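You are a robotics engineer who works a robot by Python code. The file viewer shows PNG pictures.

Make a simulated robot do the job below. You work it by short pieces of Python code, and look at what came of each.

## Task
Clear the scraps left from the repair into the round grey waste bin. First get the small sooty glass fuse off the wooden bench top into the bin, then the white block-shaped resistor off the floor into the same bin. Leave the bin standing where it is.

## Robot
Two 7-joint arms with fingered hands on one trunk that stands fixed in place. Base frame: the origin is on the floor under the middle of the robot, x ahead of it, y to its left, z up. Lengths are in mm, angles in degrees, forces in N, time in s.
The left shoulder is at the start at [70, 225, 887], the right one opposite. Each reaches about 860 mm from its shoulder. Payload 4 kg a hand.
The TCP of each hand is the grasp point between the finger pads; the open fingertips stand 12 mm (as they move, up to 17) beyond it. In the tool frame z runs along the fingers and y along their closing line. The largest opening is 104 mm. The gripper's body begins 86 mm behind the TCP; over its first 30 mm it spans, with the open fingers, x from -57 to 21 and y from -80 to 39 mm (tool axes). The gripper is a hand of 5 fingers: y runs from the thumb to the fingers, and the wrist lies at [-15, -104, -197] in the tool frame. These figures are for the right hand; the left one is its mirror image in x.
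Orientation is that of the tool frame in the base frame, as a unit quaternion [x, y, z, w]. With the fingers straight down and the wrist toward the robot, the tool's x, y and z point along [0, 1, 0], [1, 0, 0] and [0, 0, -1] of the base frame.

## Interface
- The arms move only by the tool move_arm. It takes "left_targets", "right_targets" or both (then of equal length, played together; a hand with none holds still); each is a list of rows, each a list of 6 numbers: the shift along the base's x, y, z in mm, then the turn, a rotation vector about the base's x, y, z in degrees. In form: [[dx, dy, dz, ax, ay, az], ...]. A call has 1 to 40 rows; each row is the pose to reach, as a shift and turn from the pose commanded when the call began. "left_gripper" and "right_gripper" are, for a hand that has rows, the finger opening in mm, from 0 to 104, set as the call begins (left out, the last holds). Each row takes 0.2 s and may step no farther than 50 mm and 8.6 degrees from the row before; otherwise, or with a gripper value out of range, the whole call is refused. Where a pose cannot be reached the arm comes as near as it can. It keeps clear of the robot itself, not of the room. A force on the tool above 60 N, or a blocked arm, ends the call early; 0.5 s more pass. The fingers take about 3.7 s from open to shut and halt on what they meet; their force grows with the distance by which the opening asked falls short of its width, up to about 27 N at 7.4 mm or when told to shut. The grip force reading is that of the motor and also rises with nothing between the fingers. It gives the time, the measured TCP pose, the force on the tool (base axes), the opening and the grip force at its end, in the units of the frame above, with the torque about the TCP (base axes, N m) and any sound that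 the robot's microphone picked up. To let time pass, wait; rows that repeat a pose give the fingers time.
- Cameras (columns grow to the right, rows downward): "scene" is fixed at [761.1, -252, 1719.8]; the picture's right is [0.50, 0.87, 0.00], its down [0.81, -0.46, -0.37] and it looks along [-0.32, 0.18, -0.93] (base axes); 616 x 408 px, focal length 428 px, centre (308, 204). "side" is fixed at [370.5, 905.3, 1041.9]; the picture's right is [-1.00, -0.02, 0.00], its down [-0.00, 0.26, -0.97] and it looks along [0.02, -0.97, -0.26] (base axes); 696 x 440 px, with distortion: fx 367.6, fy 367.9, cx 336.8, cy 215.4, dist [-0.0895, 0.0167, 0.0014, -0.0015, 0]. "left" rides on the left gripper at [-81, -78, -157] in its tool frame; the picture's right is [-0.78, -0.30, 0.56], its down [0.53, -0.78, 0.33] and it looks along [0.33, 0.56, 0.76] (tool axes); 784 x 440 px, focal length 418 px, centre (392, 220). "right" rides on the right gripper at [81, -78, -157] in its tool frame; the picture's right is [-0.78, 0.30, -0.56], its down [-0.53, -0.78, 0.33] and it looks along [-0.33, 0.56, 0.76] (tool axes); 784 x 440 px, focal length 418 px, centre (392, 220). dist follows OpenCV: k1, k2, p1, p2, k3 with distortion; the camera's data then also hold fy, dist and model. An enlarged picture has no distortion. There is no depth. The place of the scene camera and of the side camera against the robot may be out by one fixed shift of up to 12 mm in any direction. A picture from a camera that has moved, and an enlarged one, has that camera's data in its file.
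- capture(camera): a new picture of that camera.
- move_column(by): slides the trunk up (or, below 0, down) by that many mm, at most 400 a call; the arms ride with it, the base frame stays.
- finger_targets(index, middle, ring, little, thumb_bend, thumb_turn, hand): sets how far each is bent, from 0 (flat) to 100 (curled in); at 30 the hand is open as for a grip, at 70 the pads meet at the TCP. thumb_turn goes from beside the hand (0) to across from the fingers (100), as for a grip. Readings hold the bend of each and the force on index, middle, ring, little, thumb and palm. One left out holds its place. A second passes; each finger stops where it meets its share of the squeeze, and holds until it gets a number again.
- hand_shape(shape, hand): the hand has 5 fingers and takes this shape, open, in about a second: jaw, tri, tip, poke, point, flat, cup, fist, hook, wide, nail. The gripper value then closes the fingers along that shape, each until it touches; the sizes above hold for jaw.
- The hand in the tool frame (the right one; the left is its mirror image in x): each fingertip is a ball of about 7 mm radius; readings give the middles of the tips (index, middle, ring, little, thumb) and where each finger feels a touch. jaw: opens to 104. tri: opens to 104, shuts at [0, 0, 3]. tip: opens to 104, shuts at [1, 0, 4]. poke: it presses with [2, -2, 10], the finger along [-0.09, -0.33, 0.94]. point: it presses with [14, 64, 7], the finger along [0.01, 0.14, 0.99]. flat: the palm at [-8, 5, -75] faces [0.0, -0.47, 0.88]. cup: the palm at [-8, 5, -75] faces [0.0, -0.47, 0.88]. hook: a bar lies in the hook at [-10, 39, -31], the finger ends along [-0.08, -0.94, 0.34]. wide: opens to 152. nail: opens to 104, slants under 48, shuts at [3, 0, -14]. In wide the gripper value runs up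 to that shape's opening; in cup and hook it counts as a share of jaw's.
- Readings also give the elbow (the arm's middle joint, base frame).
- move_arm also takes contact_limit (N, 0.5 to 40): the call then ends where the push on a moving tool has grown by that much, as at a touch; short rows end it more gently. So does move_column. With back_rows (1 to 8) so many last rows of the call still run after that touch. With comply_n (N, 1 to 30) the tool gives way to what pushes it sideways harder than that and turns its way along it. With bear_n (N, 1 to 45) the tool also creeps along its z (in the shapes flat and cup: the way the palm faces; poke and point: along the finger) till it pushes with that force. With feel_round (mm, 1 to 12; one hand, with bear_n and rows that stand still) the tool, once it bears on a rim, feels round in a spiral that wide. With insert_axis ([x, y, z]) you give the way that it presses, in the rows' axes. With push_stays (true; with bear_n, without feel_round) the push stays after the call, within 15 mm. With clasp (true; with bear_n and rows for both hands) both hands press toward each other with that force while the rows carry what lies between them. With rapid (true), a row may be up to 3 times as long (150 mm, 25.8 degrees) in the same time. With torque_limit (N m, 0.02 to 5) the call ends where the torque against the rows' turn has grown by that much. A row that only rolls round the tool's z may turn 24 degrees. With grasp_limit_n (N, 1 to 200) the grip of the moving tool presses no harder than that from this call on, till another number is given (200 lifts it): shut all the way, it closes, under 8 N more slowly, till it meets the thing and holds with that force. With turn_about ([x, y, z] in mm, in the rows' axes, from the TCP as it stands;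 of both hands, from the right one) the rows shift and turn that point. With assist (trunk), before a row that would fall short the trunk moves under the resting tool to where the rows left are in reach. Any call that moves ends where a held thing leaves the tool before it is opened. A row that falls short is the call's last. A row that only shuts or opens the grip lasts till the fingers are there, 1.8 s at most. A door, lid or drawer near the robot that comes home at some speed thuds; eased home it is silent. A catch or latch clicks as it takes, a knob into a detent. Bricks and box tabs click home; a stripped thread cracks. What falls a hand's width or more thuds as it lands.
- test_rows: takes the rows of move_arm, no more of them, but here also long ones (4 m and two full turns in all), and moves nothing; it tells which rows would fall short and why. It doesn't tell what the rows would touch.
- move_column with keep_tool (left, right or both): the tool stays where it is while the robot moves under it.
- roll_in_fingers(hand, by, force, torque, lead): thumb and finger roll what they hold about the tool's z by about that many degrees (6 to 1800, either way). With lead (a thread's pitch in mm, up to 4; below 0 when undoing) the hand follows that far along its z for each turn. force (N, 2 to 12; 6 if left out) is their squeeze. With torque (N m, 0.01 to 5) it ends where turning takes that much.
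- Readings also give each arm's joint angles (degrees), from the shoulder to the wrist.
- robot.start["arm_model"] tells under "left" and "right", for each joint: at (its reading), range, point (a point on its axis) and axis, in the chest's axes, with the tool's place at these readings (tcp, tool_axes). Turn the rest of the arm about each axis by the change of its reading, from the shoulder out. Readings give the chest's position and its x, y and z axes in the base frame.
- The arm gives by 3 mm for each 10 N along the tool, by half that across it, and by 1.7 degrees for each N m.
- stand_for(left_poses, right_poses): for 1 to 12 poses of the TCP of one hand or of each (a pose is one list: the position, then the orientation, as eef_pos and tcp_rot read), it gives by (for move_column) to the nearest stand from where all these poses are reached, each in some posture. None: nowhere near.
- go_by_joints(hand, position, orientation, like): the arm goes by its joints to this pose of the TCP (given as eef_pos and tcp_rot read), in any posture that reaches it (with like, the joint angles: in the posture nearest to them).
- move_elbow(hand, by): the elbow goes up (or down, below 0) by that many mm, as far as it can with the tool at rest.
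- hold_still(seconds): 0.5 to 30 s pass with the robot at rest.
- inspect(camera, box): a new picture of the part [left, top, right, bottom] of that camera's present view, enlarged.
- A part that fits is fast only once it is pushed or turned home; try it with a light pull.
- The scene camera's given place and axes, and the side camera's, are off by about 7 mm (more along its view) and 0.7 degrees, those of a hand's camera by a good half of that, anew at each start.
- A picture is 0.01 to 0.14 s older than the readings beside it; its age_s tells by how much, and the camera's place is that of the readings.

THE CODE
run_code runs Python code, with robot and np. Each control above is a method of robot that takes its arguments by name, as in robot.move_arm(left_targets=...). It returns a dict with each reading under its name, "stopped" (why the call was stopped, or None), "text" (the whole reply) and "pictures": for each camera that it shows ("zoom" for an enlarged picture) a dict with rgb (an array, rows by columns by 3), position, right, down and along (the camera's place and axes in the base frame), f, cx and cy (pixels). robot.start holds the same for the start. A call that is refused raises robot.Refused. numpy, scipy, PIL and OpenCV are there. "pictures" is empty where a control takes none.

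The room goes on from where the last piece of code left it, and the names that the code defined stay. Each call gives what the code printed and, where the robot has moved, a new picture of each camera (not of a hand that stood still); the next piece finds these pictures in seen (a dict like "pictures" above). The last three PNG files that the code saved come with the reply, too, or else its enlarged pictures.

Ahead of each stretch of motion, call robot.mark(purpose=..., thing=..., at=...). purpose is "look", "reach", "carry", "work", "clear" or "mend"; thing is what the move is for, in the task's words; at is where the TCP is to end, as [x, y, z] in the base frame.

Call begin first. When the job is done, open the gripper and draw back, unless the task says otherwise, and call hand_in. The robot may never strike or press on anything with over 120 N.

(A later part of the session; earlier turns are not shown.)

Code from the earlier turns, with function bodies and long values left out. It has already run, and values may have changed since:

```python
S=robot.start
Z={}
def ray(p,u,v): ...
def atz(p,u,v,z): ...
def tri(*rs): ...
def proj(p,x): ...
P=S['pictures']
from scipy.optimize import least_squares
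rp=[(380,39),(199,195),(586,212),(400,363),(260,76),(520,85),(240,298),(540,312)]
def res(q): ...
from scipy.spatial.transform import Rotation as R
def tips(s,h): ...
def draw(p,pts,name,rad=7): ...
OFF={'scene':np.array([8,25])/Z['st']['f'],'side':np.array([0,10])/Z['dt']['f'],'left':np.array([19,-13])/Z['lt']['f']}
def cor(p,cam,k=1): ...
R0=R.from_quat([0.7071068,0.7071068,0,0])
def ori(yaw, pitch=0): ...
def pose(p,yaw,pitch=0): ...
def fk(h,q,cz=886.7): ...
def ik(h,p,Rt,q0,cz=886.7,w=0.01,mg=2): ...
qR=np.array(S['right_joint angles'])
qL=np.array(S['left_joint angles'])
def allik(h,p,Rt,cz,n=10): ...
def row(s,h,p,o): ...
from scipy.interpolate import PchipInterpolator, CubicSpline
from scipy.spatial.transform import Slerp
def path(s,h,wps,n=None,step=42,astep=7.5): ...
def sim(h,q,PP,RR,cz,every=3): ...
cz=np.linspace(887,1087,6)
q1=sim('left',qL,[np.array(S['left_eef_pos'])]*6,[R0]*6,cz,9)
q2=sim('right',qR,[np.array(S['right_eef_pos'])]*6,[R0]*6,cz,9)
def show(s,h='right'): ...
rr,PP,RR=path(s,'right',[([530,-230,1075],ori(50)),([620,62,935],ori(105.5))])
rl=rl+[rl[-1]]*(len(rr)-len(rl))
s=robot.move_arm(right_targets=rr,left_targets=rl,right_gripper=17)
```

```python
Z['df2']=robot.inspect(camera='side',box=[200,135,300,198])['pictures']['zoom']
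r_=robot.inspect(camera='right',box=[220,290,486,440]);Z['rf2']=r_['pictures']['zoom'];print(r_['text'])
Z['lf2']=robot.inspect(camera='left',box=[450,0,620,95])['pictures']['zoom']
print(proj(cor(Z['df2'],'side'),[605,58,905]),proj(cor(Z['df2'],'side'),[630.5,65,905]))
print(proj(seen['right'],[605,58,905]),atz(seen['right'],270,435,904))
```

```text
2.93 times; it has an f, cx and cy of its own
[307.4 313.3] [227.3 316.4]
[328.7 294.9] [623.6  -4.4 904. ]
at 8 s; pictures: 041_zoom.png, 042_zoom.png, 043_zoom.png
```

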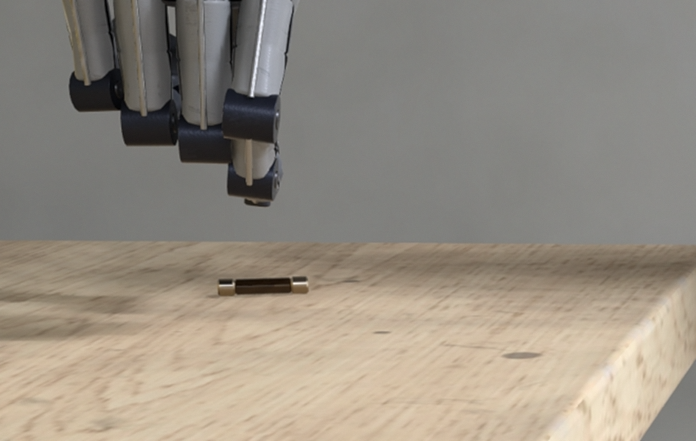

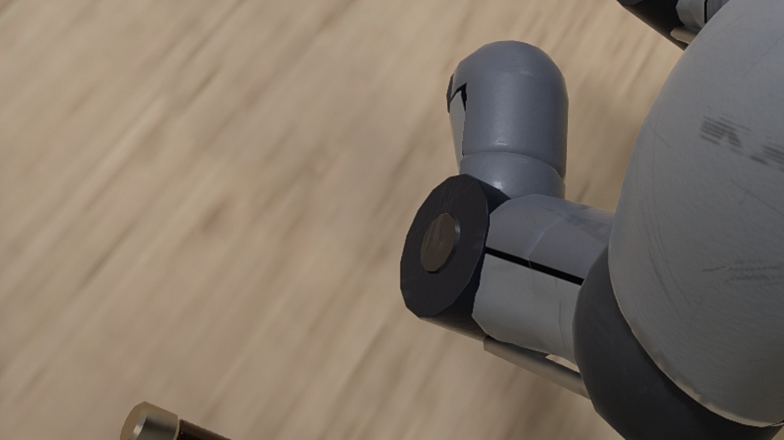

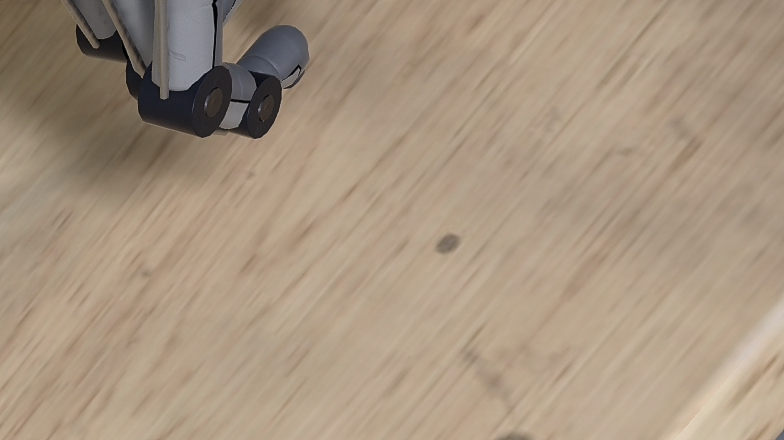

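```python
r_=robot.inspect(camera='right',box=[290,215,520,344]);Z['rt2']=r_['pictures']['zoom']
draw(Z['rt2'],tips(s,'right')[[0,4]],'a.png')
Z['rf3']=robot.inspect(camera='right',box=[230,390,319,440])['pictures']['zoom'];draw(Z['rf3'],[],'b.png')
Z['df3']=robot.inspect(camera='side',box=[218,157,258,182])['pictures']['zoom'];draw(cor(Z['df3'],'side'),tips(s,'right')[[0,4]],'c.png')
print(tips(s,'right')[[0,4]],[proj(Z['rt2'],x) for x in tips(s,'right')[[0,4]]],Z['rt2']['f'],Z['rt']['f'])
print(proj(cor(Z['lf2'],'left'),tips(s,'right')[4]),proj(Z['lf2'],tips(s,'right')[4]))
print(robot.capture(camera='side')['text'])
```

```text
[[611.4  76.7 949.9]
 [619.2  46.2 951.3]] [array([401.5, 137.2]), array([329.8, 352. ])] 1424.9 1820.7
[345.8 -64. ] [326.8 -51. ]
taken
at 8 s; pictures: a.png, b.png, c.png
```

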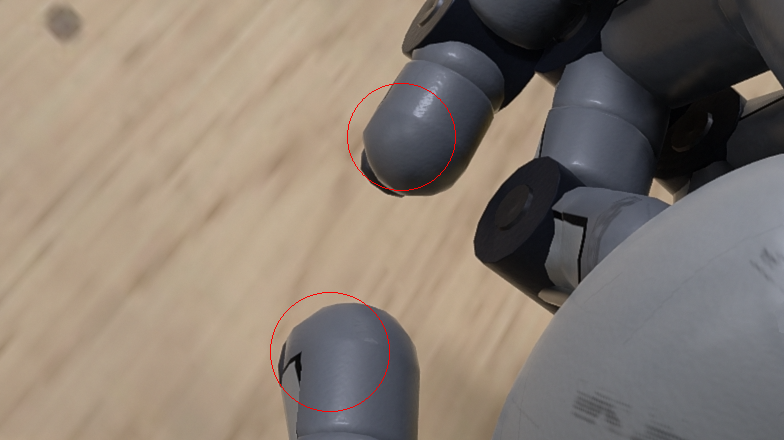

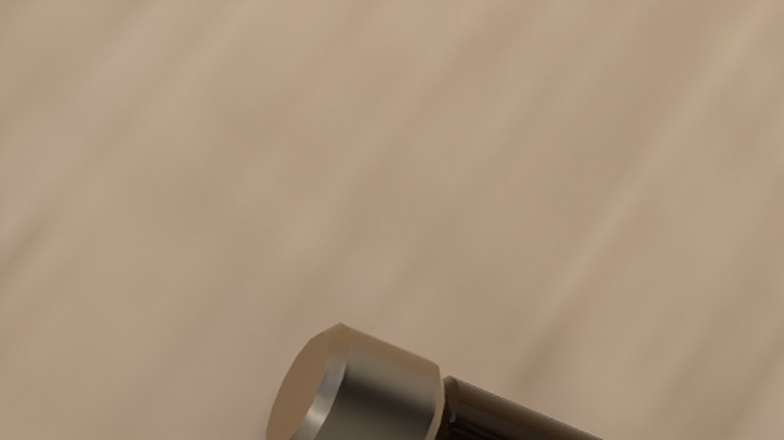

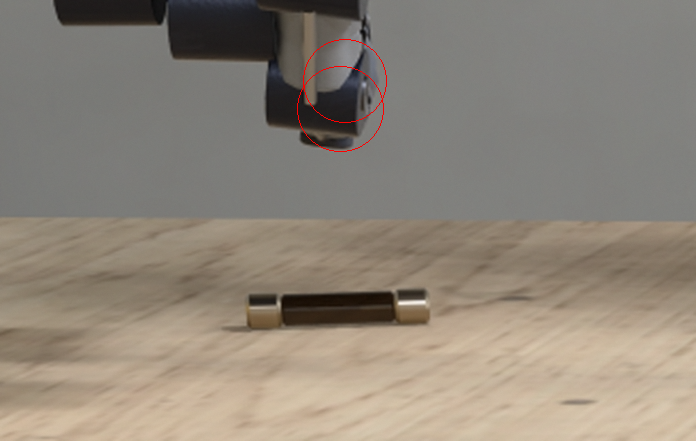

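```python
OFF['right']=np.array([16,5])/1425
for k in (0,1):
    rf=cor(Z['rf3'],'right',k);df=cor(Z['df3'],'side')
    print(tri(ray(rf,350,410),ray(df,413,306)),atz(rf,350,410,904))
    print('knot',tri(ray(cor(Z['rt2'],'right',k),62,22),ray(cor(Z['lf2'],'left',k),448,243),ray(df,577,402),ray(cor(P['left'],'left',k),513,300)),tri(ray(cor(Z['rt2'],'right',k),62,22),ray(cor(Z['lf2'],'left',k),448,243),ray(df,577,402)))
    a,b=atz(rf,452,377,905),atz(rf,602,438,905);print('heading',np.degrees(np.arctan2(*(b-a)[1::-1])))
    a,b=atz(rf,341,323,905),atz(rf,438,365,905);print('heading',np.degrees(np.arctan2(*(b-a)[1::-1])))
print(atz(df,413,306,906),atz(df,264,311,906))
df=cor(Z['df'],'side');print(atz(df,160,172,906),atz(df,80,174,906))
```

```text
(array([623.9,  -5. , 905.3]), [0.4129022508585519, 0.4129022508585743]) [623.9  -4.9 904. ]
knot (array([590.5,  34.1, 892.8]), [48.58353147153906, 35.97479029137846, 4.853508698558033, 73.90391227327063]) (array([572.3,  79.6, 901.9]), [0.9869813731988346, 2.4882119329839405, 2.153170714415836])
heading 16.08679382822428
heading 15.063389864683632
(array([623. ,  -5.4, 904.9]), [1.4092818522004675, 1.40928185220047]) [621.9  -5.6 904. ]
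knot (array([590.3,  37.6, 892.1]), [45.94806723920532, 37.125479159174155, 5.890149941029588, 72.43438531583145]) (array([572.2,  81.8, 901.3]), [2.7662304363020573, 1.38021283091299, 2.209698746038075])
heading 16.070271027660333
heading 15.04304363323424
[623.1  -0.8 906. ] [648.3   5.7 906. ]
[606.6  59.5 906. ] [632.5  64.3 906. ]
at 8 s; pictures: none, as the robot has not moved
```

```python
robot.mark(purpose='reach',thing='small sooty glass fuse',at=[638.4,-0.9,907])
rr,PP,RR=path(s,'right',[([635,10,922],ori(106)),([638.4,-0.9,907],ori(106))],step=22)
print(np.array(rr))
s=robot.move_arm(right_targets=rr);show(s)
Z['rf4']=robot.inspect(camera='right',box=[290,225,500,343])['pictures']['zoom'];draw(cor(Z['rf4'],'right'),tips(s,'right')[[0,4]],'a.png')
Z['df4']=robot.inspect(camera='side',box=[218,160,258,185])['pictures']['zoom'];draw(cor(Z['df4'],'side'),tips(s,'right')[[0,4]],'b.png')
print(tips(s,'right')[[0,4]])
```

```text
[[  2.3  -7.3  -0.2   0.    0.    0. ]
 [  6.5 -20.6  -1.9   0.1   0.    0.1]
 [ 12.  -38.   -6.8   0.2   0.    0.2]
 [ 16.5 -52.4 -13.9   0.2   0.    0.4]
 [ 18.9 -60.1 -23.    0.2   0.    0.4]
 [ 19.9 -63.3 -28.9   0.2   0.    0.4]]
t 9.8 stopped None
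   eef_pos [640.3, -0.7, 906.6]
   tcp_rot [-0.139, 0.99, 0.001, 0.0]
   wrist_force [0.8, -0.4, -0.6]
   grip_width 16.8
   finger_force 0.0
   finger forces [0.0, 0.0, 0.0, 0.1, 0.1, 0.0]
   fingertips [[3.0, 15.6, -14.1], [-9.6, -3.0, -46.7], [-25.4, -7.1, -55.2], [-36.3, -8.5, -62.0], [3.7, -15.8, -15.3]]
   joint angles [90.1, 3.5, -84.7, 31.7, 121.9, -84.9, -78.7]
   elbow [400.6, -225.8, 1088.1]
   chest [-0.3, 1.8, 1086.1] [-582.0, 358.0]
    right joints allow a turn about the tool's z of [180.0, 0.0]
[[633.1  13.4 920.7]
 [641.1 -16.9 921.9]]
at 10 s; pictures: scene, right, side, a.png, b.png
```

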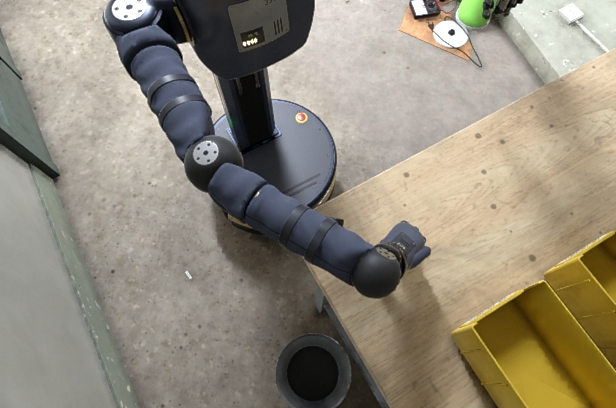

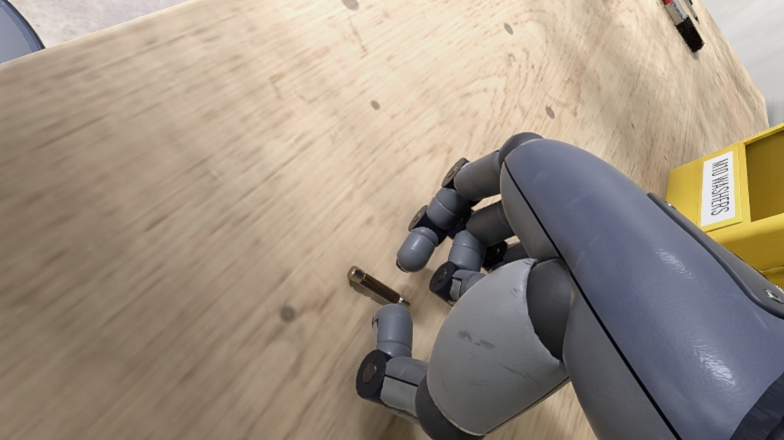

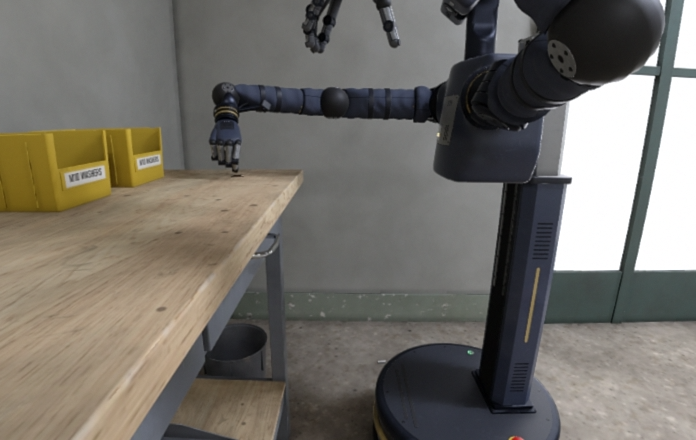

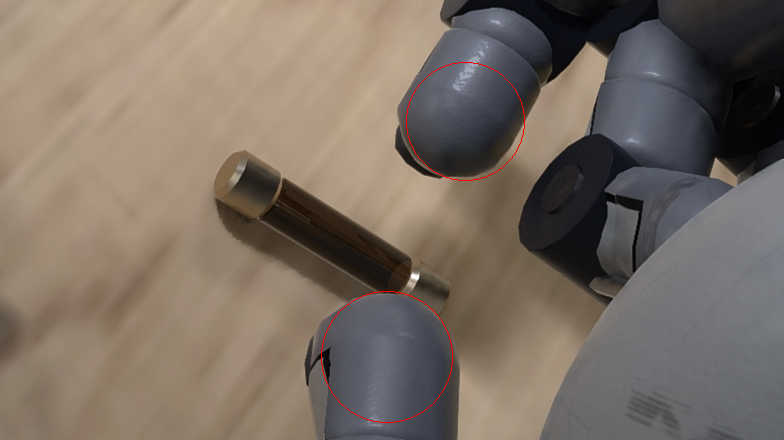

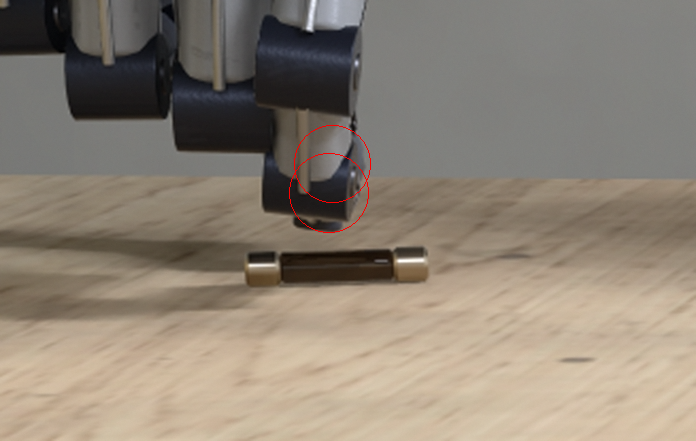

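```python
rf=cor(Z['rf4'],'right',0.8);df=cor(Z['df4'],'side')
a=tri(ray(rf,248,185),ray(df,411,264));b=tri(ray(rf,423,286),ray(df,262,269));print(a,b)
print(tri(ray(rf,248,185),ray(cor(Z['rf3'],'right',0.8),350,410)))
c=(a[0]+b[0])/2;m=tips(s,'right')[[0,4]].mean(0)
print(c,m,c-m,R.from_quat(s['right_tcp_rot']).inv().apply(c-m),np.degrees(np.arctan2(*(b[0]-a[0])[1::-1])))
```

```text
(array([622.9,  -3.9, 905.1]), [1.31039407342246, 1.3103940734224848]) (array([648. ,   4. , 905.2]), [1.059591197876325, 1.059591197876445])
(array([621. ,  -6. , 907.8]), [0.07123324376953163, 0.07123324376961875])
[635.4   0.  905.2] [637.1  -1.7 921.3] [ -1.7   1.8 -16.1] [ 1.1  2.1 16.1] 17.419184753592766
at 10 s; pictures: none, as the robot has not moved
```

```python
robot.mark(purpose='reach',thing='small sooty glass fuse',at=[638.3,0.1,895])
s=robot.move_arm(right_targets=[[-1.6,0.7,-4.5,0,0,0.4],[-2,0.8,-7.5,0,0,0.6]]);show(s)
s=robot.move_arm(right_targets=[[0,0,0,0,0,0]]*3,bear_n=3);show(s);print(s['text'][:400])
Z['rf5']=robot.inspect(camera='right',box=[290,225,500,343])['pictures']['zoom']
Z['df5']=robot.inspect(camera='side',box=[218,160,258,185])['pictures']['zoom']
```

```text
t 10.5 stopped None
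   eef_pos [639.1, -0.9, 897.6]
   tcp_rot [-0.144, 0.99, 0.001, 0.001]
   wrist_force [-0.2, -0.2, 0.1]
   grip_width 16.8
   finger_force 0.0
   finger forces [0.1, 0.0, 0.1, 0.0, 0.0, 0.1]
   fingertips [[3.0, 15.6, -14.1], [-9.6, -3.0, -46.7], [-25.4, -7.1, -55.2], [-36.3, -8.5, -62.0], [3.7, -15.8, -15.3]]
   joint angles [89.3, 3.9, -84.6, 32.6, 121.5, -84.4, -79.0]
   elbow [402.7, -227.4, 1086.2]
   chest [-0.3, 2.0, 1086.1] [-582.0, 358.0]
    right joints allow a turn about the tool's z of [190.0, 0.0]
t 11.6 stopped None
   eef_pos [638.4, 0.8, 894.6]
   tcp_rot [-0.144, 0.99, 0.001, 0.001]
   wrist_force [-0.2, 0.0, 0.2]
   grip_width 16.8
   finger_force 0.0
   finger forces [0.0, 0.0, 0.0, 0.1, 0.1, 0.0]
   fingertips [[3.0, 15.6, -14.1], [-9.6, -3.0, -46.7], [-25.4, -7.1, -55.2], [-36.3, -8.5, -62.0], [3.7, -15.8, -15.3]]
   joint angles [88.9, 3.9, -84.6, 32.6, 121.3, -84.2, -79.2]
   elbow [400.1, -228.9, 1082.4]
   chest [-0.3, 1.8, 1086.1] [-582.0, 358.0]
    left_mean force [-0.25, 0.05, 0.16]
    right_mean force [0.02, 0.17, 0.4]
    right joints allow a turn about the tool's z of [190.0, 0.0]
t: 11.6
left_eef_pos: [352.4, 330.1, 1150.9]
left_tcp_rot: [0.819, 0.574, -0.002, -0.001]
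left_wrist_force: [-0.4, 0.1, 0.2]
left_mean force: [-0.25, 0.05, 0.16]
left_moment: [-0.03, 0.0, 0.0]
left_grip_width: 103.7
left_finger_force: 0.0
left_shape: jaw
left_bend: [30.0, 30.0, 30.0, 30.0, 30.0, 97.0]
left_finger forces: [0.0, 0.0, 0.1, 0.0, 0.0, 0.0]
left_fingertips: [[-6.2, 57.9, 2.8], [10.2, 59
at 12 s; pictures: scene, right, side, 054_zoom.png, 055_zoom.png
```

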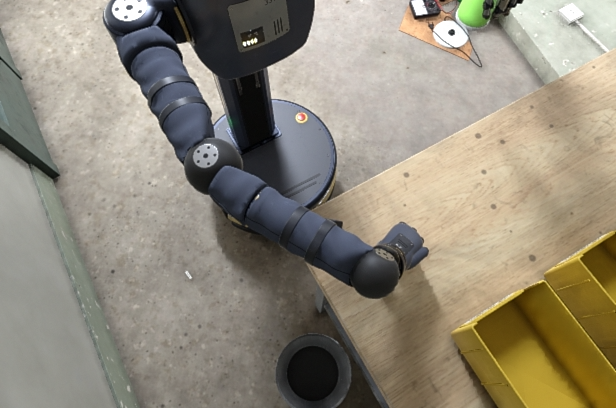

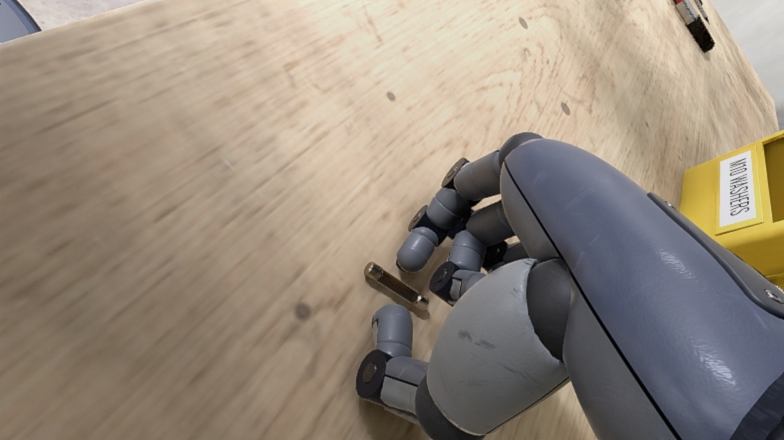

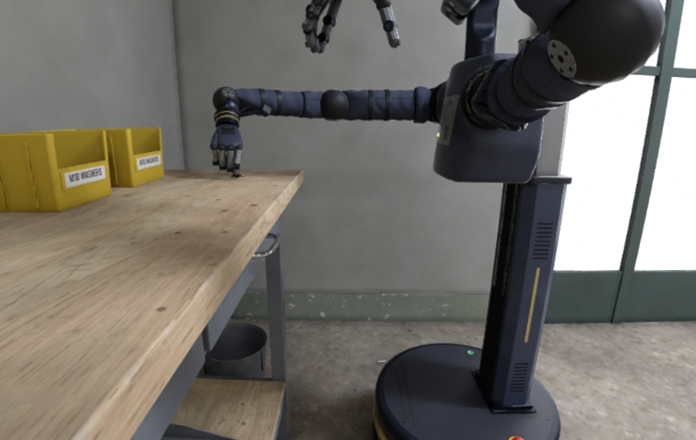

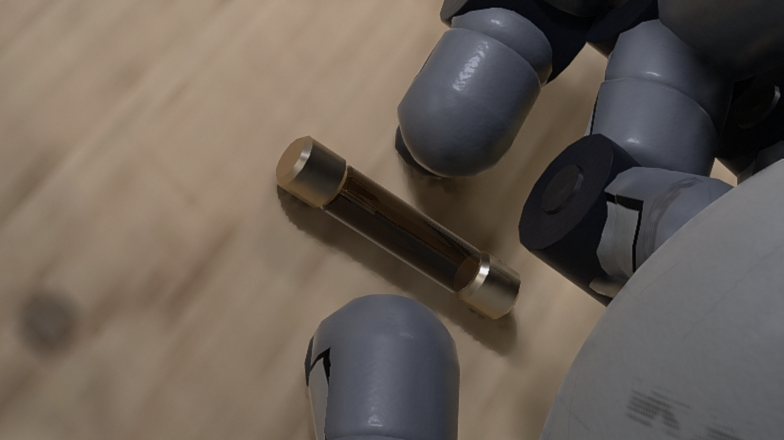

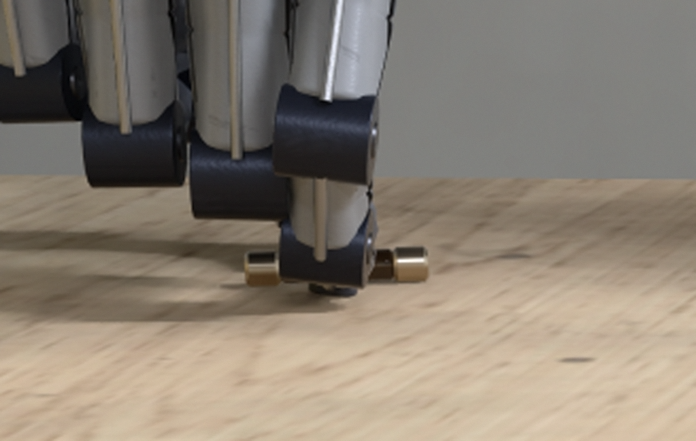

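```python
s=robot.move_arm(right_targets=[[0,0,0,0,0,0]]*3,bear_n=3);show(s)
if max(s['right_mean force'][2],s['right_wrist_force'][2])>1.3:
    s=robot.move_arm(right_targets=[[0,0,0,0,0,0]],right_gripper=0,grasp_limit_n=5,bear_n=3);show(s)
Z['rf5']=robot.inspect(camera='right',box=[290,225,500,343])['pictures']['zoom']
Z['df5']=robot.inspect(camera='side',box=[218,160,258,185])['pictures']['zoom']
```

```text
t 12.4 stopped None
   eef_pos [637.8, -0.0, 893.7]
   tcp_rot [-0.144, 0.99, 0.002, 0.002]
   wrist_force [1.2, 1.1, 3.8]
   grip_width 16.9
   finger_force 0.1
   finger forces [2.9, 0.1, 0.0, 0.0, 1.1, 0.0]
   fingertips [[3.8, 14.8, -13.6], [-9.6, -3.0, -46.7], [-25.4, -7.1, -55.2], [-36.3, -8.5, -62.0], [2.7, -17.1, -14.7]]
   joint angles [88.7, 3.9, -84.5, 32.7, 121.2, -84.0, -79.3]
   elbow [402.5, -227.6, 1081.8]
   chest [-0.6, 2.0, 1086.1] [-582.0, 358.0]
    left_mean force [0.04, 0.03, -0.1]
    right_mean force [0.23, 0.14, 0.84]
    right_touch [[6.1, 15.1, -6.6], None, None, None, [3.1, -17.0, -6.9]]
    right joints allow a turn about the tool's z of [190.0, 0.0]
t 14.1 stopped None
   eef_pos [637.2, -0.2, 894.0]
   tcp_rot [-0.144, 0.99, 0.002, 0.001]
   wrist_force [-1.2, 0.5, 3.0]
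   grip_width 2.0
   finger_force 4.9
   finger forces [5.9, 0.1, 0.0, 0.1, 3.9, 0.1]
   fingertips [[4.1, 5.8, -14.7], [-8.4, -2.7, -52.0], [-25.1, -7.0, -60.0], [-35.8, -8.4, -66.9], [3.2, -9.9, -16.1]]
   joint angles [88.7, 4.0, -84.4, 33.0, 121.1, -84.1, -79.0]
   elbow [399.3, -228.6, 1081.0]
   chest [-0.3, -0.6, 1087.6] [-582.0, 358.0]
    right_touch [[3.2, 3.7, -9.6], None, None, None, [2.2, -3.9, -10.2]]
    right joints allow a turn about the tool's z of [190.0, 0.0]
at 14 s; pictures: scene, right, side, 059_zoom.png, 060_zoom.png
```

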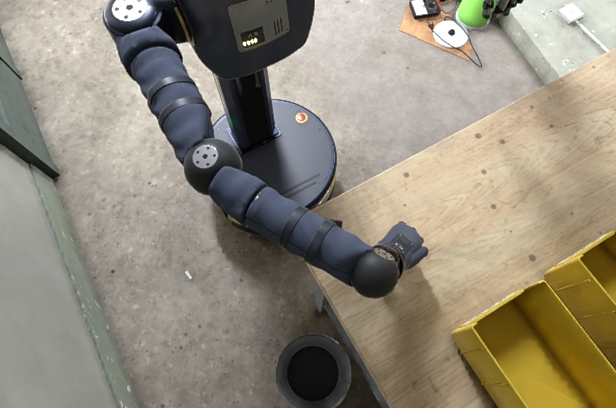

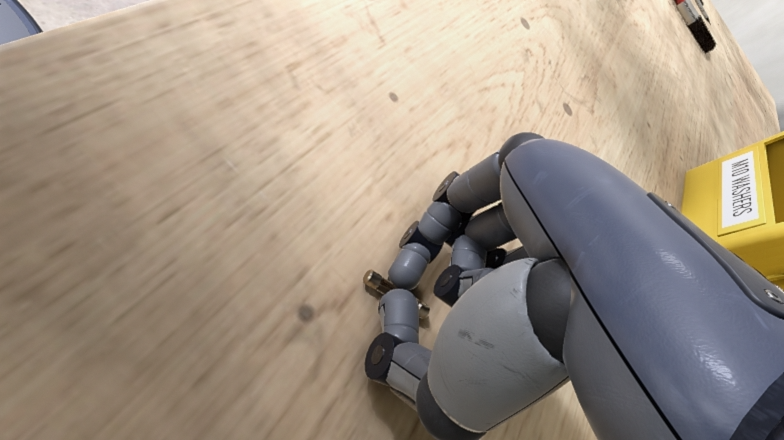

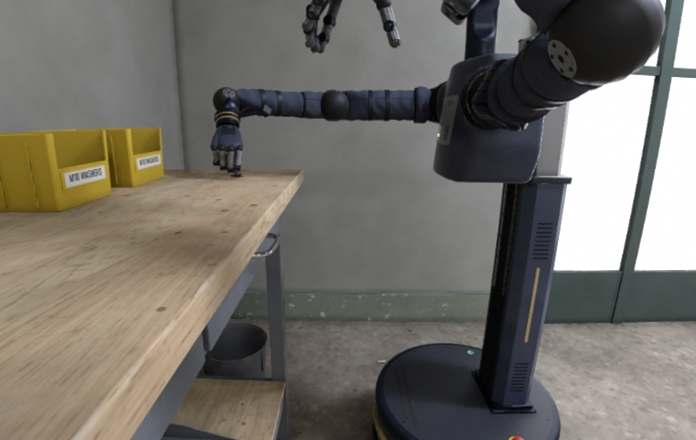

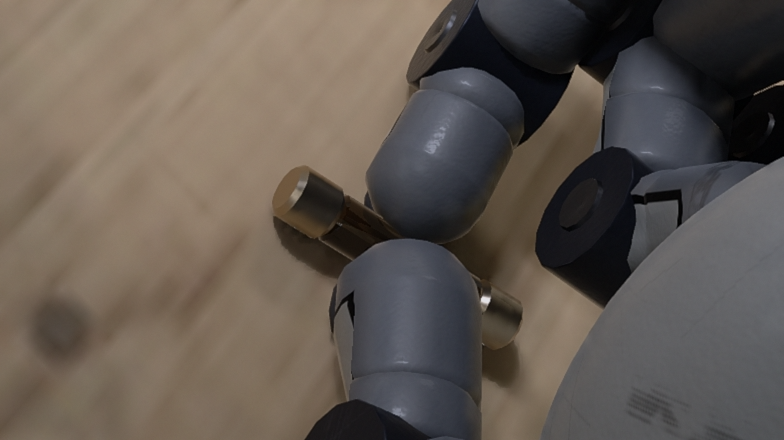

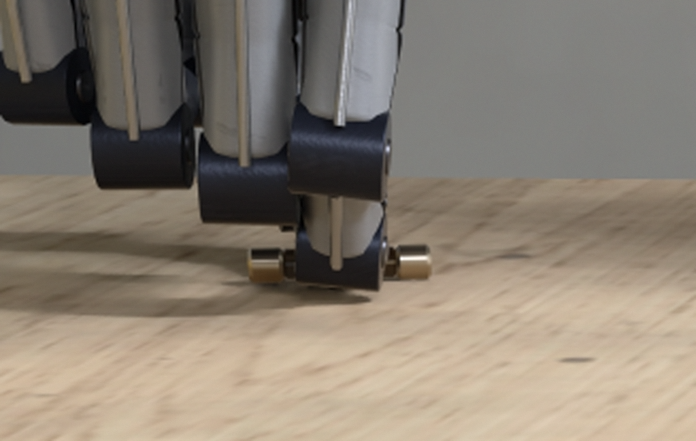

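```python
robot.mark(purpose='carry',thing='small sooty glass fuse',at=[637,0,934])
s=robot.move_arm(right_targets=[[0,0,8*i,0,0,0] for i in range(1,6)]);show(s)
Z['rf6']=robot.inspect(camera='right',box=[290,225,500,343])['pictures']['zoom']
Z['df6']=robot.inspect(camera='side',box=[208,147,268,185])['pictures']['zoom']
# refit the bin with corrected cameras
dp=[(317,112),(240,71),(200,190),(290,82),(290,158),(150,186),(250,178)]
sp=[(300,101),(146,265),(458,262),(390,404),(214,404)]
for k in (0.5,1):
    def res(q):
        r=[]
        for p,pts in ((cor(Z['sb'],'scene',k),sp),(Z['rb'],rp),(cor(Z['db'],'side',k),dp)):
            th=np.linspace(0,2*np.pi,1440);C=np.c_[q[0]+q[3]*np.cos(th),q[1]+q[3]*np.sin(th),np.full_like(th,q[2])]
            for u,v in pts:
                o,d=ray(p,u,v);x=atz(p,u,v,q[2])
                r.append(np.linalg.norm(np.cross(C-o,d),axis=1).min()*np.sign(np.hypot(x[0]-q[0],x[1]-q[1])-q[3]))
        return r
    f=least_squares(res,[760,-230,250,120],diff_step=1e-3);print('bin',f.x,f.fun)
```

```text
t 15.6 stopped None
   eef_pos [636.7, -0.5, 931.1]
   tcp_rot [-0.143, 0.99, 0.001, 0.001]
   wrist_force [-0.5, -1.0, 0.0]
   grip_width 1.1
   finger_force 4.7
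   finger forces [3.8, 0.0, 0.0, 0.0, 3.8, 0.0]
   fingertips [[4.3, 5.2, -14.7], [-7.9, -3.5, -57.2], [-24.6, -5.6, -64.0], [-37.1, -6.1, -69.0], [2.4, -10.1, -16.5]]
   joint angles [91.9, 3.6, -82.5, 32.1, 120.8, -87.3, -77.2]
   elbow [401.8, -224.7, 1102.2]
   chest [0.2, -0.6, 1087.6] [-582.0, 358.0]
    right_touch [[2.2, 0.4, -9.5], None, None, None, [2.9, -5.3, -11.3]]
    right joints allow a turn about the tool's z of [190.0, 0.0]
bin [ 760.  -228.5  272.   120.1] [-6.2  5.2 -5.3  0.4  6.4  1.5  4.3 -4.2 -0.6  4.6 -2.1  4.2 -3.4 -1.4
  0.2 -0.3 -2.3 -0.9 -0.4 -1.7]
bin [ 755.9 -227.8  277.2  119.3] [-0.7  7.2 -6.2 -3.3  4.4  2.5  2.5 -2.  -1.6  4.2  0.2  2.2 -2.6 -4.1
  0.4  0.7 -3.4 -1.8  1.7 -1.6]
at 16 s; pictures: scene, right, side, 063_zoom.png, 064_zoom.png
```

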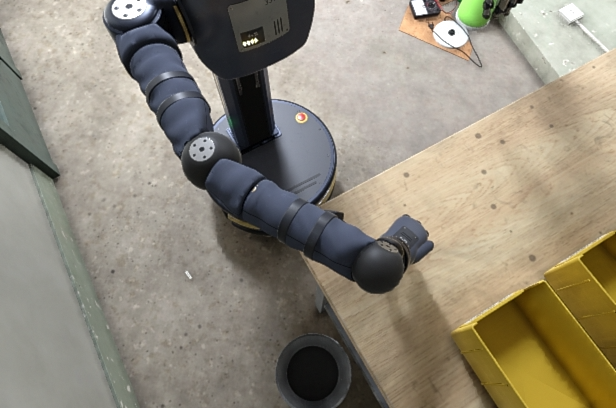

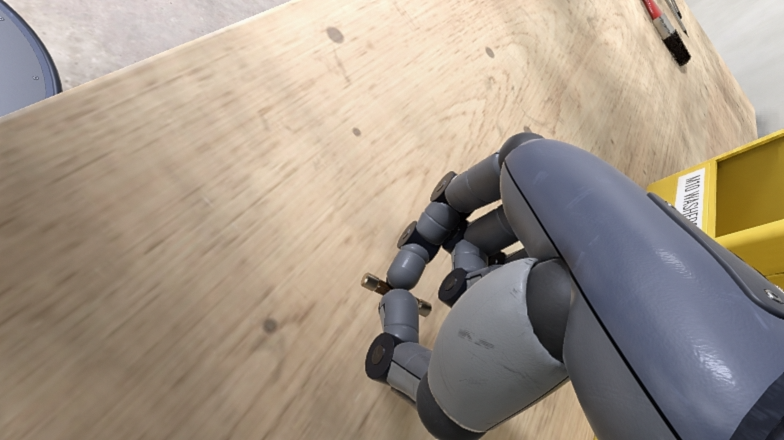

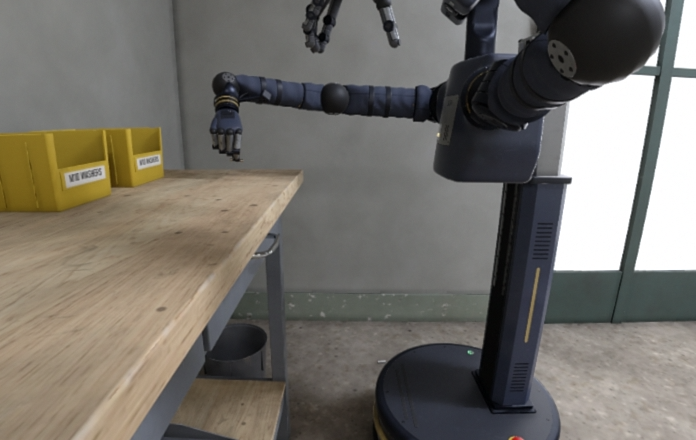

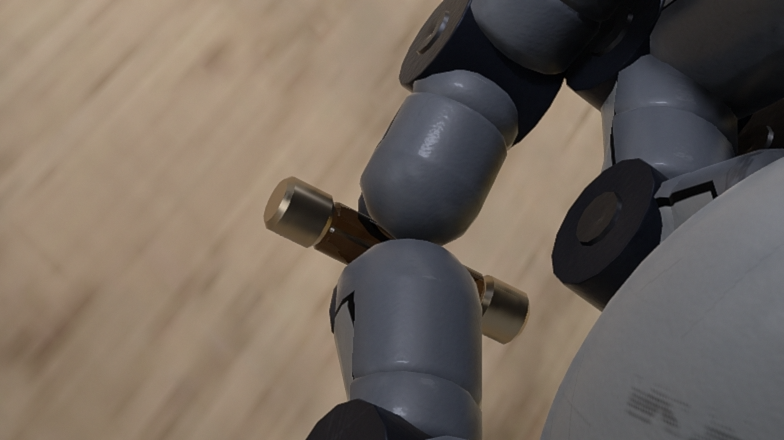

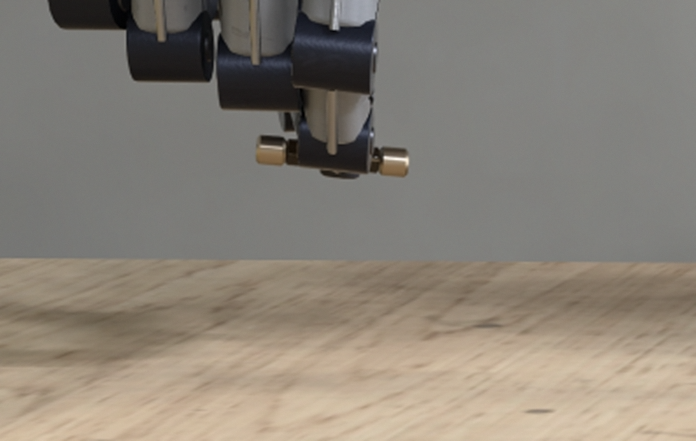

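```python
rr,PP,RR=path(s,'right',[([680,-120,955],ori(66)),([745,-265,940],ori(20))],step=30,astep=6.5)
q=sim('right',np.array(s['right_joint angles']),PP,RR,1087)
print(len(rr),robot.test_rows(right_targets=rr)['text'])
fs={'right_eef_pos':[745,-265,380],'right_tcp_rot':ori(20).as_quat()}
_,PP,RR=path(fs,'right',[([755,-230,310],ori(20)),([755,-228,195],ori(20))]);q=sim('right',q,PP,RR,527)
for yaw in (-81,99):
    print(yaw)
    fs={'right_eef_pos':[755,-228,195],'right_tcp_rot':ori(20).as_quat()}
    _,PP,RR=path(fs,'right',[([750,-232,330],ori(20)),([560,-380,320],ori(20+(yaw-20)*0.3)),([180,-485,40],ori(yaw))]);sim('right',q,PP,RR,527)
print([atz(cor(P['scene'],'scene',0.6),u,v,240) for u,v in ((200,160),(265,222),(336,160),(268,100))])
```

```text
[638.6  -6.4 933.2] [ 91.9   5.6 -82.6  35.  120.6 -85.8 -74.7] 0.0 elbow [ 399.6 -237.5 1100.5]
[655.  -54.3 947.1] [ 93.   16.5 -83.7  47.1 118.6 -77.  -58.9] 0.0 elbow [ 391.  -299.2 1106.3]
[ 675.9 -109.7  954.8] [ 94.7  25.2 -86.3  54.5 114.6 -68.9 -43. ] 0.0 elbow [ 375.5 -346.9 1113.6]
[ 699.4 -166.6  953.9] [ 96.3  31.1 -90.   57.7 109.  -62.1 -27.4] 0.0 elbow [ 360.6 -378.  1119.6]
[ 725.9 -225.1  948. ] [ 97.8  34.  -94.4  56.3 102.6 -57.2 -12. ] 0.0 elbow [ 351.8 -392.6 1124.3]
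[ 745. -265.  940.] [ 98.1  34.  -97.5  52.6  98.4 -54.8  -2.1] 0.0 elbow [ 351.5 -393.  1125. ]
16 every row is in reach
right fingertips at the last pose, as now bent (base frame): [[750.0, -259.0, 955.0], [746.0, -273.0, 998.0], [749.0, -290.0, 1005.0], [753.0, -302.0, 1010.0], [736.0, -266.0, 957.0]]
[ 747.3 -257.   369. ] [ 97.2  33.2 -97.8  52.5  97.9 -53.6  -1.3] 0.0 elbow [ 354.6 -388.7  560.5]
[ 755.  -228.9  274.2] [ 88.6  29.  -99.7  49.8  95.4 -44.3   0.7] 0.0 elbow [ 367.6 -367.3  516.4]
[ 755. -228.  195.] [ 80.5  25.6 -99.3  43.1  96.2 -37.6  -3.6] 0.0 elbow [ 370.8 -349.7  473.4]
-81
[ 754.9 -228.   212.3] [ 82.3  26.6 -99.6  45.2  95.7 -39.   -2.1] 0.0 elbow [ 370.2 -355.   483.4]
[ 751.4 -230.9  324.1] [ 93.4  30.6 -99.3  52.6  95.7 -48.8   2. ] 0.0 elbow [ 363.3 -375.7  541.5]
[ 705.3 -272.5  328.4] [  98.5   42.4 -105.1   72.2   83.2  -48.8   26.4] 0.0 elbow [ 324.2 -432.9  560. ]
[ 595.3 -360.1  322.7] [ 103.3   65.4 -108.4   99.7   67.4  -55.5   48.5] 0.0 elbow [ 221.2 -516.9  556.7]
[ 503.  -404.1  308. ] [ 104.2   80.8 -109.6  117.6   55.7  -65.9   66.3] 0.0 elbow [ 140.  -547.5  538.1]
[ 414.8 -438.1  264.7] [ 100.2   93.7 -113.8  129.9   43.3  -72.7   83.6] 0.0 elbow [  67.9 -555.2  518.8]
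[ 326.7 -465.1  196. ] [  93.2  102.4 -124.8  135.3   27.1  -74.1  104.2] 0.0 elbow [  15.4 -550.5  512.8]
[ 238.7 -481.6  107.4] [  87.1   99.3 -144.3  131.3   11.4  -73.5  135.2] 0.0 elbow [  27.  -552.3  513.1]
[ 180. -485.   40.] [  67.6   84.2 -145.   123.1    8.1  -72.8  166.6] 0.0 elbow [ 104.8 -551.8  495. ]
99
[ 754.9 -228.   212.3] [ 82.3  26.6 -99.6  45.2  95.7 -39.   -2.1] 0.0 elbow [ 370.2 -355.   483.4]
[ 751.4 -230.9  324.1] [ 93.4  30.6 -99.3  52.6  95.7 -48.8   2. ] 0.0 elbow [ 363.3 -375.7  541.5]
[ 705.3 -272.5  328.4] [ 93.4  42.4 -96.8  64.6  99.6 -50.4  -9. ] 0.0 elbow [ 326.1 -432.8  540.1]
[ 595.3 -360.1  322.7] [ 92.   65.6 -94.1  83.9 106.9 -53.9 -26.9] 0.0 elbow [ 224.2 -516.9  531.2]
[ 503.  -404.1  308. ] [ 89.5  80.3 -93.2  93.5 115.9 -58.7 -47. ] 0.0 elbow [ 144.7 -546.6  525.4]
[ 414.8 -438.1  264.7] [ 85.2  91.6 -96.8  98.2 123.8 -61.9 -70.4] 0.0 elbow [  79.9 -555.1  524. ]
[ 326.7 -465.1  196. ] [  80.1   98.5 -105.7   98.9  128.9  -62.2  -96.1] 0.0 elbow [  39.  -553.9  527. ]
[ 238.7 -481.6  107.4] [  74.2   98.1 -119.7   94.8  133.8  -57.2 -123.5] 0.0 elbow [  38.5 -553.8  525.7]
[ 180. -485.   40.] [  67.9   91.5 -130.8   89.1  143.1  -49.7 -144.4] 0.0 elbow [  70.7 -555.   512.6]
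[array([-125.9, -231.3,  240. ]), array([ 226.2, -131.2,  240. ]), array([137.3, 227. , 240. ]), array([-240.1,  127.9,  240. ])]
at 16 s; pictures: scene, side
```

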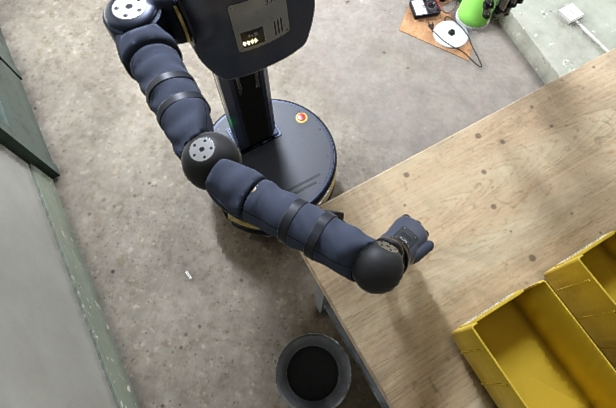

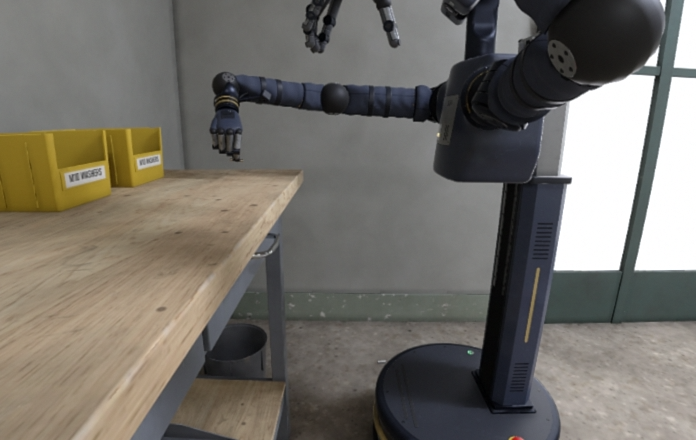

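```python
robot.mark(purpose='carry',thing='small sooty glass fuse',at=[745,-265,940])
s=robot.move_arm(right_targets=rr);show(s)
Z['rf6']=robot.inspect(camera='right',box=[290,225,500,343])['pictures']['zoom']
print(tips(s,'left'))
```

```text
t 19.3 stopped None
   eef_pos [745.5, -263.7, 940.9]
   tcp_rot [0.574, 0.819, 0.0, 0.003]
   wrist_force [-0.3, 0.1, 0.3]
   grip_width 1.1
   finger_force 4.9
   finger forces [3.7, 0.1, 0.0, 0.0, 3.7, 0.0]
   fingertips [[4.3, 5.2, -14.7], [-7.9, -3.5, -57.2], [-24.6, -5.6, -64.0], [-37.1, -6.1, -69.0], [2.4, -10.1, -16.5]]
   joint angles [99.1, 33.9, -99.2, 52.8, 99.4, -54.1, -1.8]
   elbow [350.6, -394.4, 1129.2]
   chest [0.4, 0.6, 1087.9] [-582.0, 358.0]
    right_touch [[2.2, 0.3, -9.5], None, None, None, [3.9, -4.9, -10.9]]
    right joints allow a turn about the tool's z of [90.0, -30.0]
[[ 404.6  305.2 1147.6]
 [ 411.2  320.3 1146.9]
 [ 419.   337.1 1150.4]
 [ 420.6  352.1 1169. ]
 [ 297.2  350.8 1149.3]]
at 19 s; pictures: scene, right, side, 069_zoom.png
```

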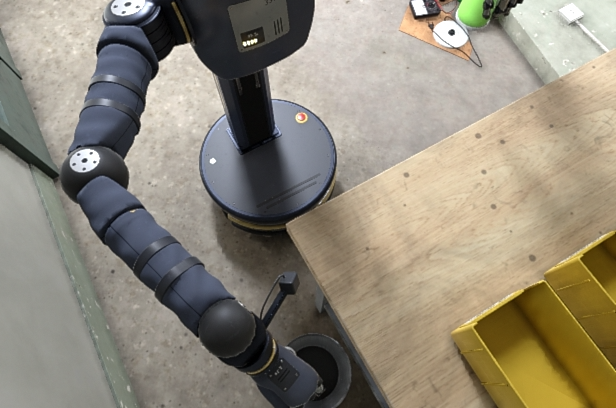

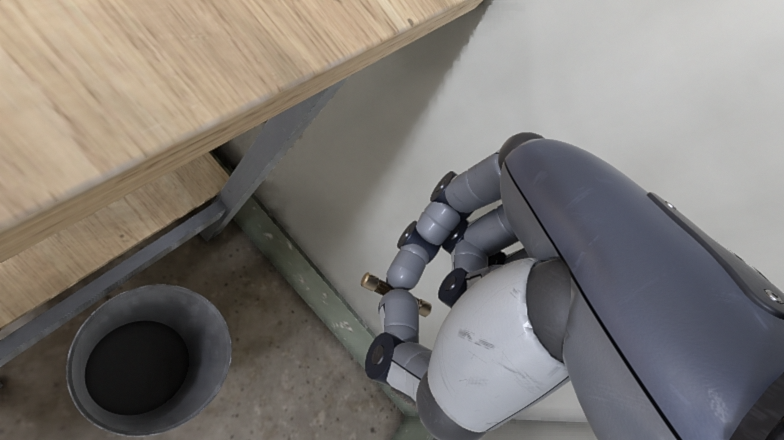

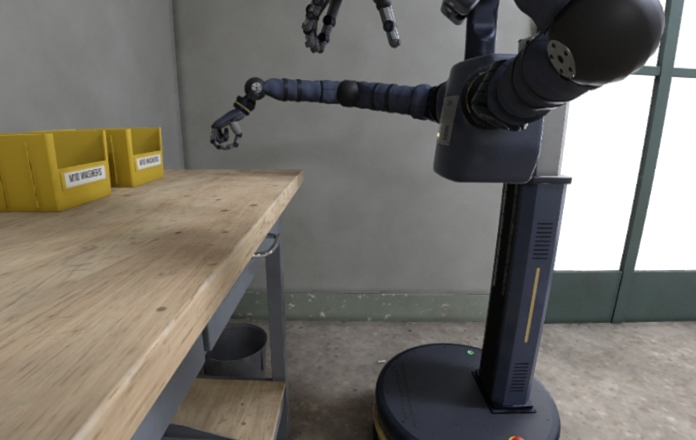

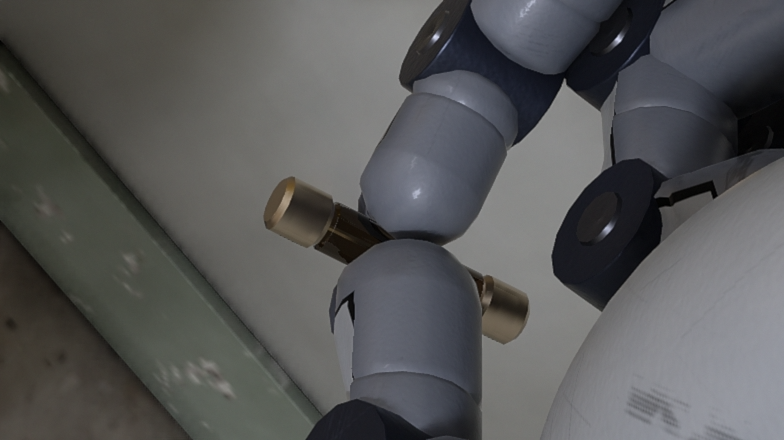

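```python
Z['rb2']=seen['right']
robot.mark(purpose='carry',thing='small sooty glass fuse',at=[745,-264,381])
s=robot.move_column(by=-400);show(s)
if s['stopped'] is None:
    s=robot.move_column(by=-160);show(s);show(s,'left')
```

```text
t 24.2 stopped None
   eef_pos [747.5, -263.4, 541.2]
   tcp_rot [0.574, 0.819, 0.001, 0.003]
   wrist_force [0.0, 1.0, 0.3]
   grip_width 0.0
   finger_force 5.2
   finger forces [3.8, 0.1, 0.0, 0.0, 3.6, 0.0]
   fingertips [[3.9, 6.3, -12.6], [-7.9, -3.5, -57.2], [-25.6, -4.8, -64.4], [-37.1, -6.1, -69.0], [2.7, -10.1, -15.2]]
   joint angles [99.0, 33.8, -99.2, 52.7, 99.4, -54.1, -1.9]
   elbow [354.3, -392.1, 728.5]
   chest [0.0, 0.3, 688.4] [-182.0, 758.0]
    right_touch [[2.6, -0.6, -8.7], None, None, None, [1.7, -4.1, -11.1]]
t 26.6 stopped None
   eef_pos [746.4, -263.9, 380.5]
   tcp_rot [0.574, 0.819, 0.001, 0.003]
   wrist_force [0.1, 0.4, -0.6]
   grip_width 0.0
   finger_force 4.7
   finger forces [4.5, 0.0, 0.0, 0.1, 4.2, 0.1]
   fingertips [[5.3, 4.6, -14.6], [-7.9, -3.5, -57.2], [-25.6, -4.8, -64.4], [-37.1, -6.1, -69.0], [2.7, -10.1, -15.2]]
   joint angles [99.3, 33.8, -99.8, 52.8, 99.9, -53.8, -2.0]
   elbow [352.0, -390.1, 568.5]
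   chest [0.4, -0.7, 527.7] [-22.0, 918.0]
    right_touch [[1.7, -0.2, -9.3], None, None, None, [3.4, -4.6, -10.6]]
t 26.6 stopped None
   eef_pos [351.2, 330.5, 590.6]
   tcp_rot [0.818, 0.575, -0.001, 0.0]
   wrist_force [0.7, -0.4, -0.3]
   grip_width 103.7
   finger_force 0.1
   finger forces [0.0, 0.0, 0.0, 0.1, 0.0, 0.0]
   fingertips [[-6.2, 57.9, 2.8], [10.2, 59.0, 3.4], [28.7, 60.5, -0.1], [43.3, 56.9, -18.7], [0.0, -58.6, 1.5]]
   joint angles [117.4, 81.6, -61.0, 119.3, -70.8, 101.4, -154.5]
   elbow [125.4, 546.2, 567.5]
   chest [0.4, -0.7, 527.7] [-22.0, 918.0]
    right_touch [[1.7, -0.2, -9.3], None, None, None, [3.4, -4.6, -10.6]]
at 27 s; pictures: scene, right, left, side
```

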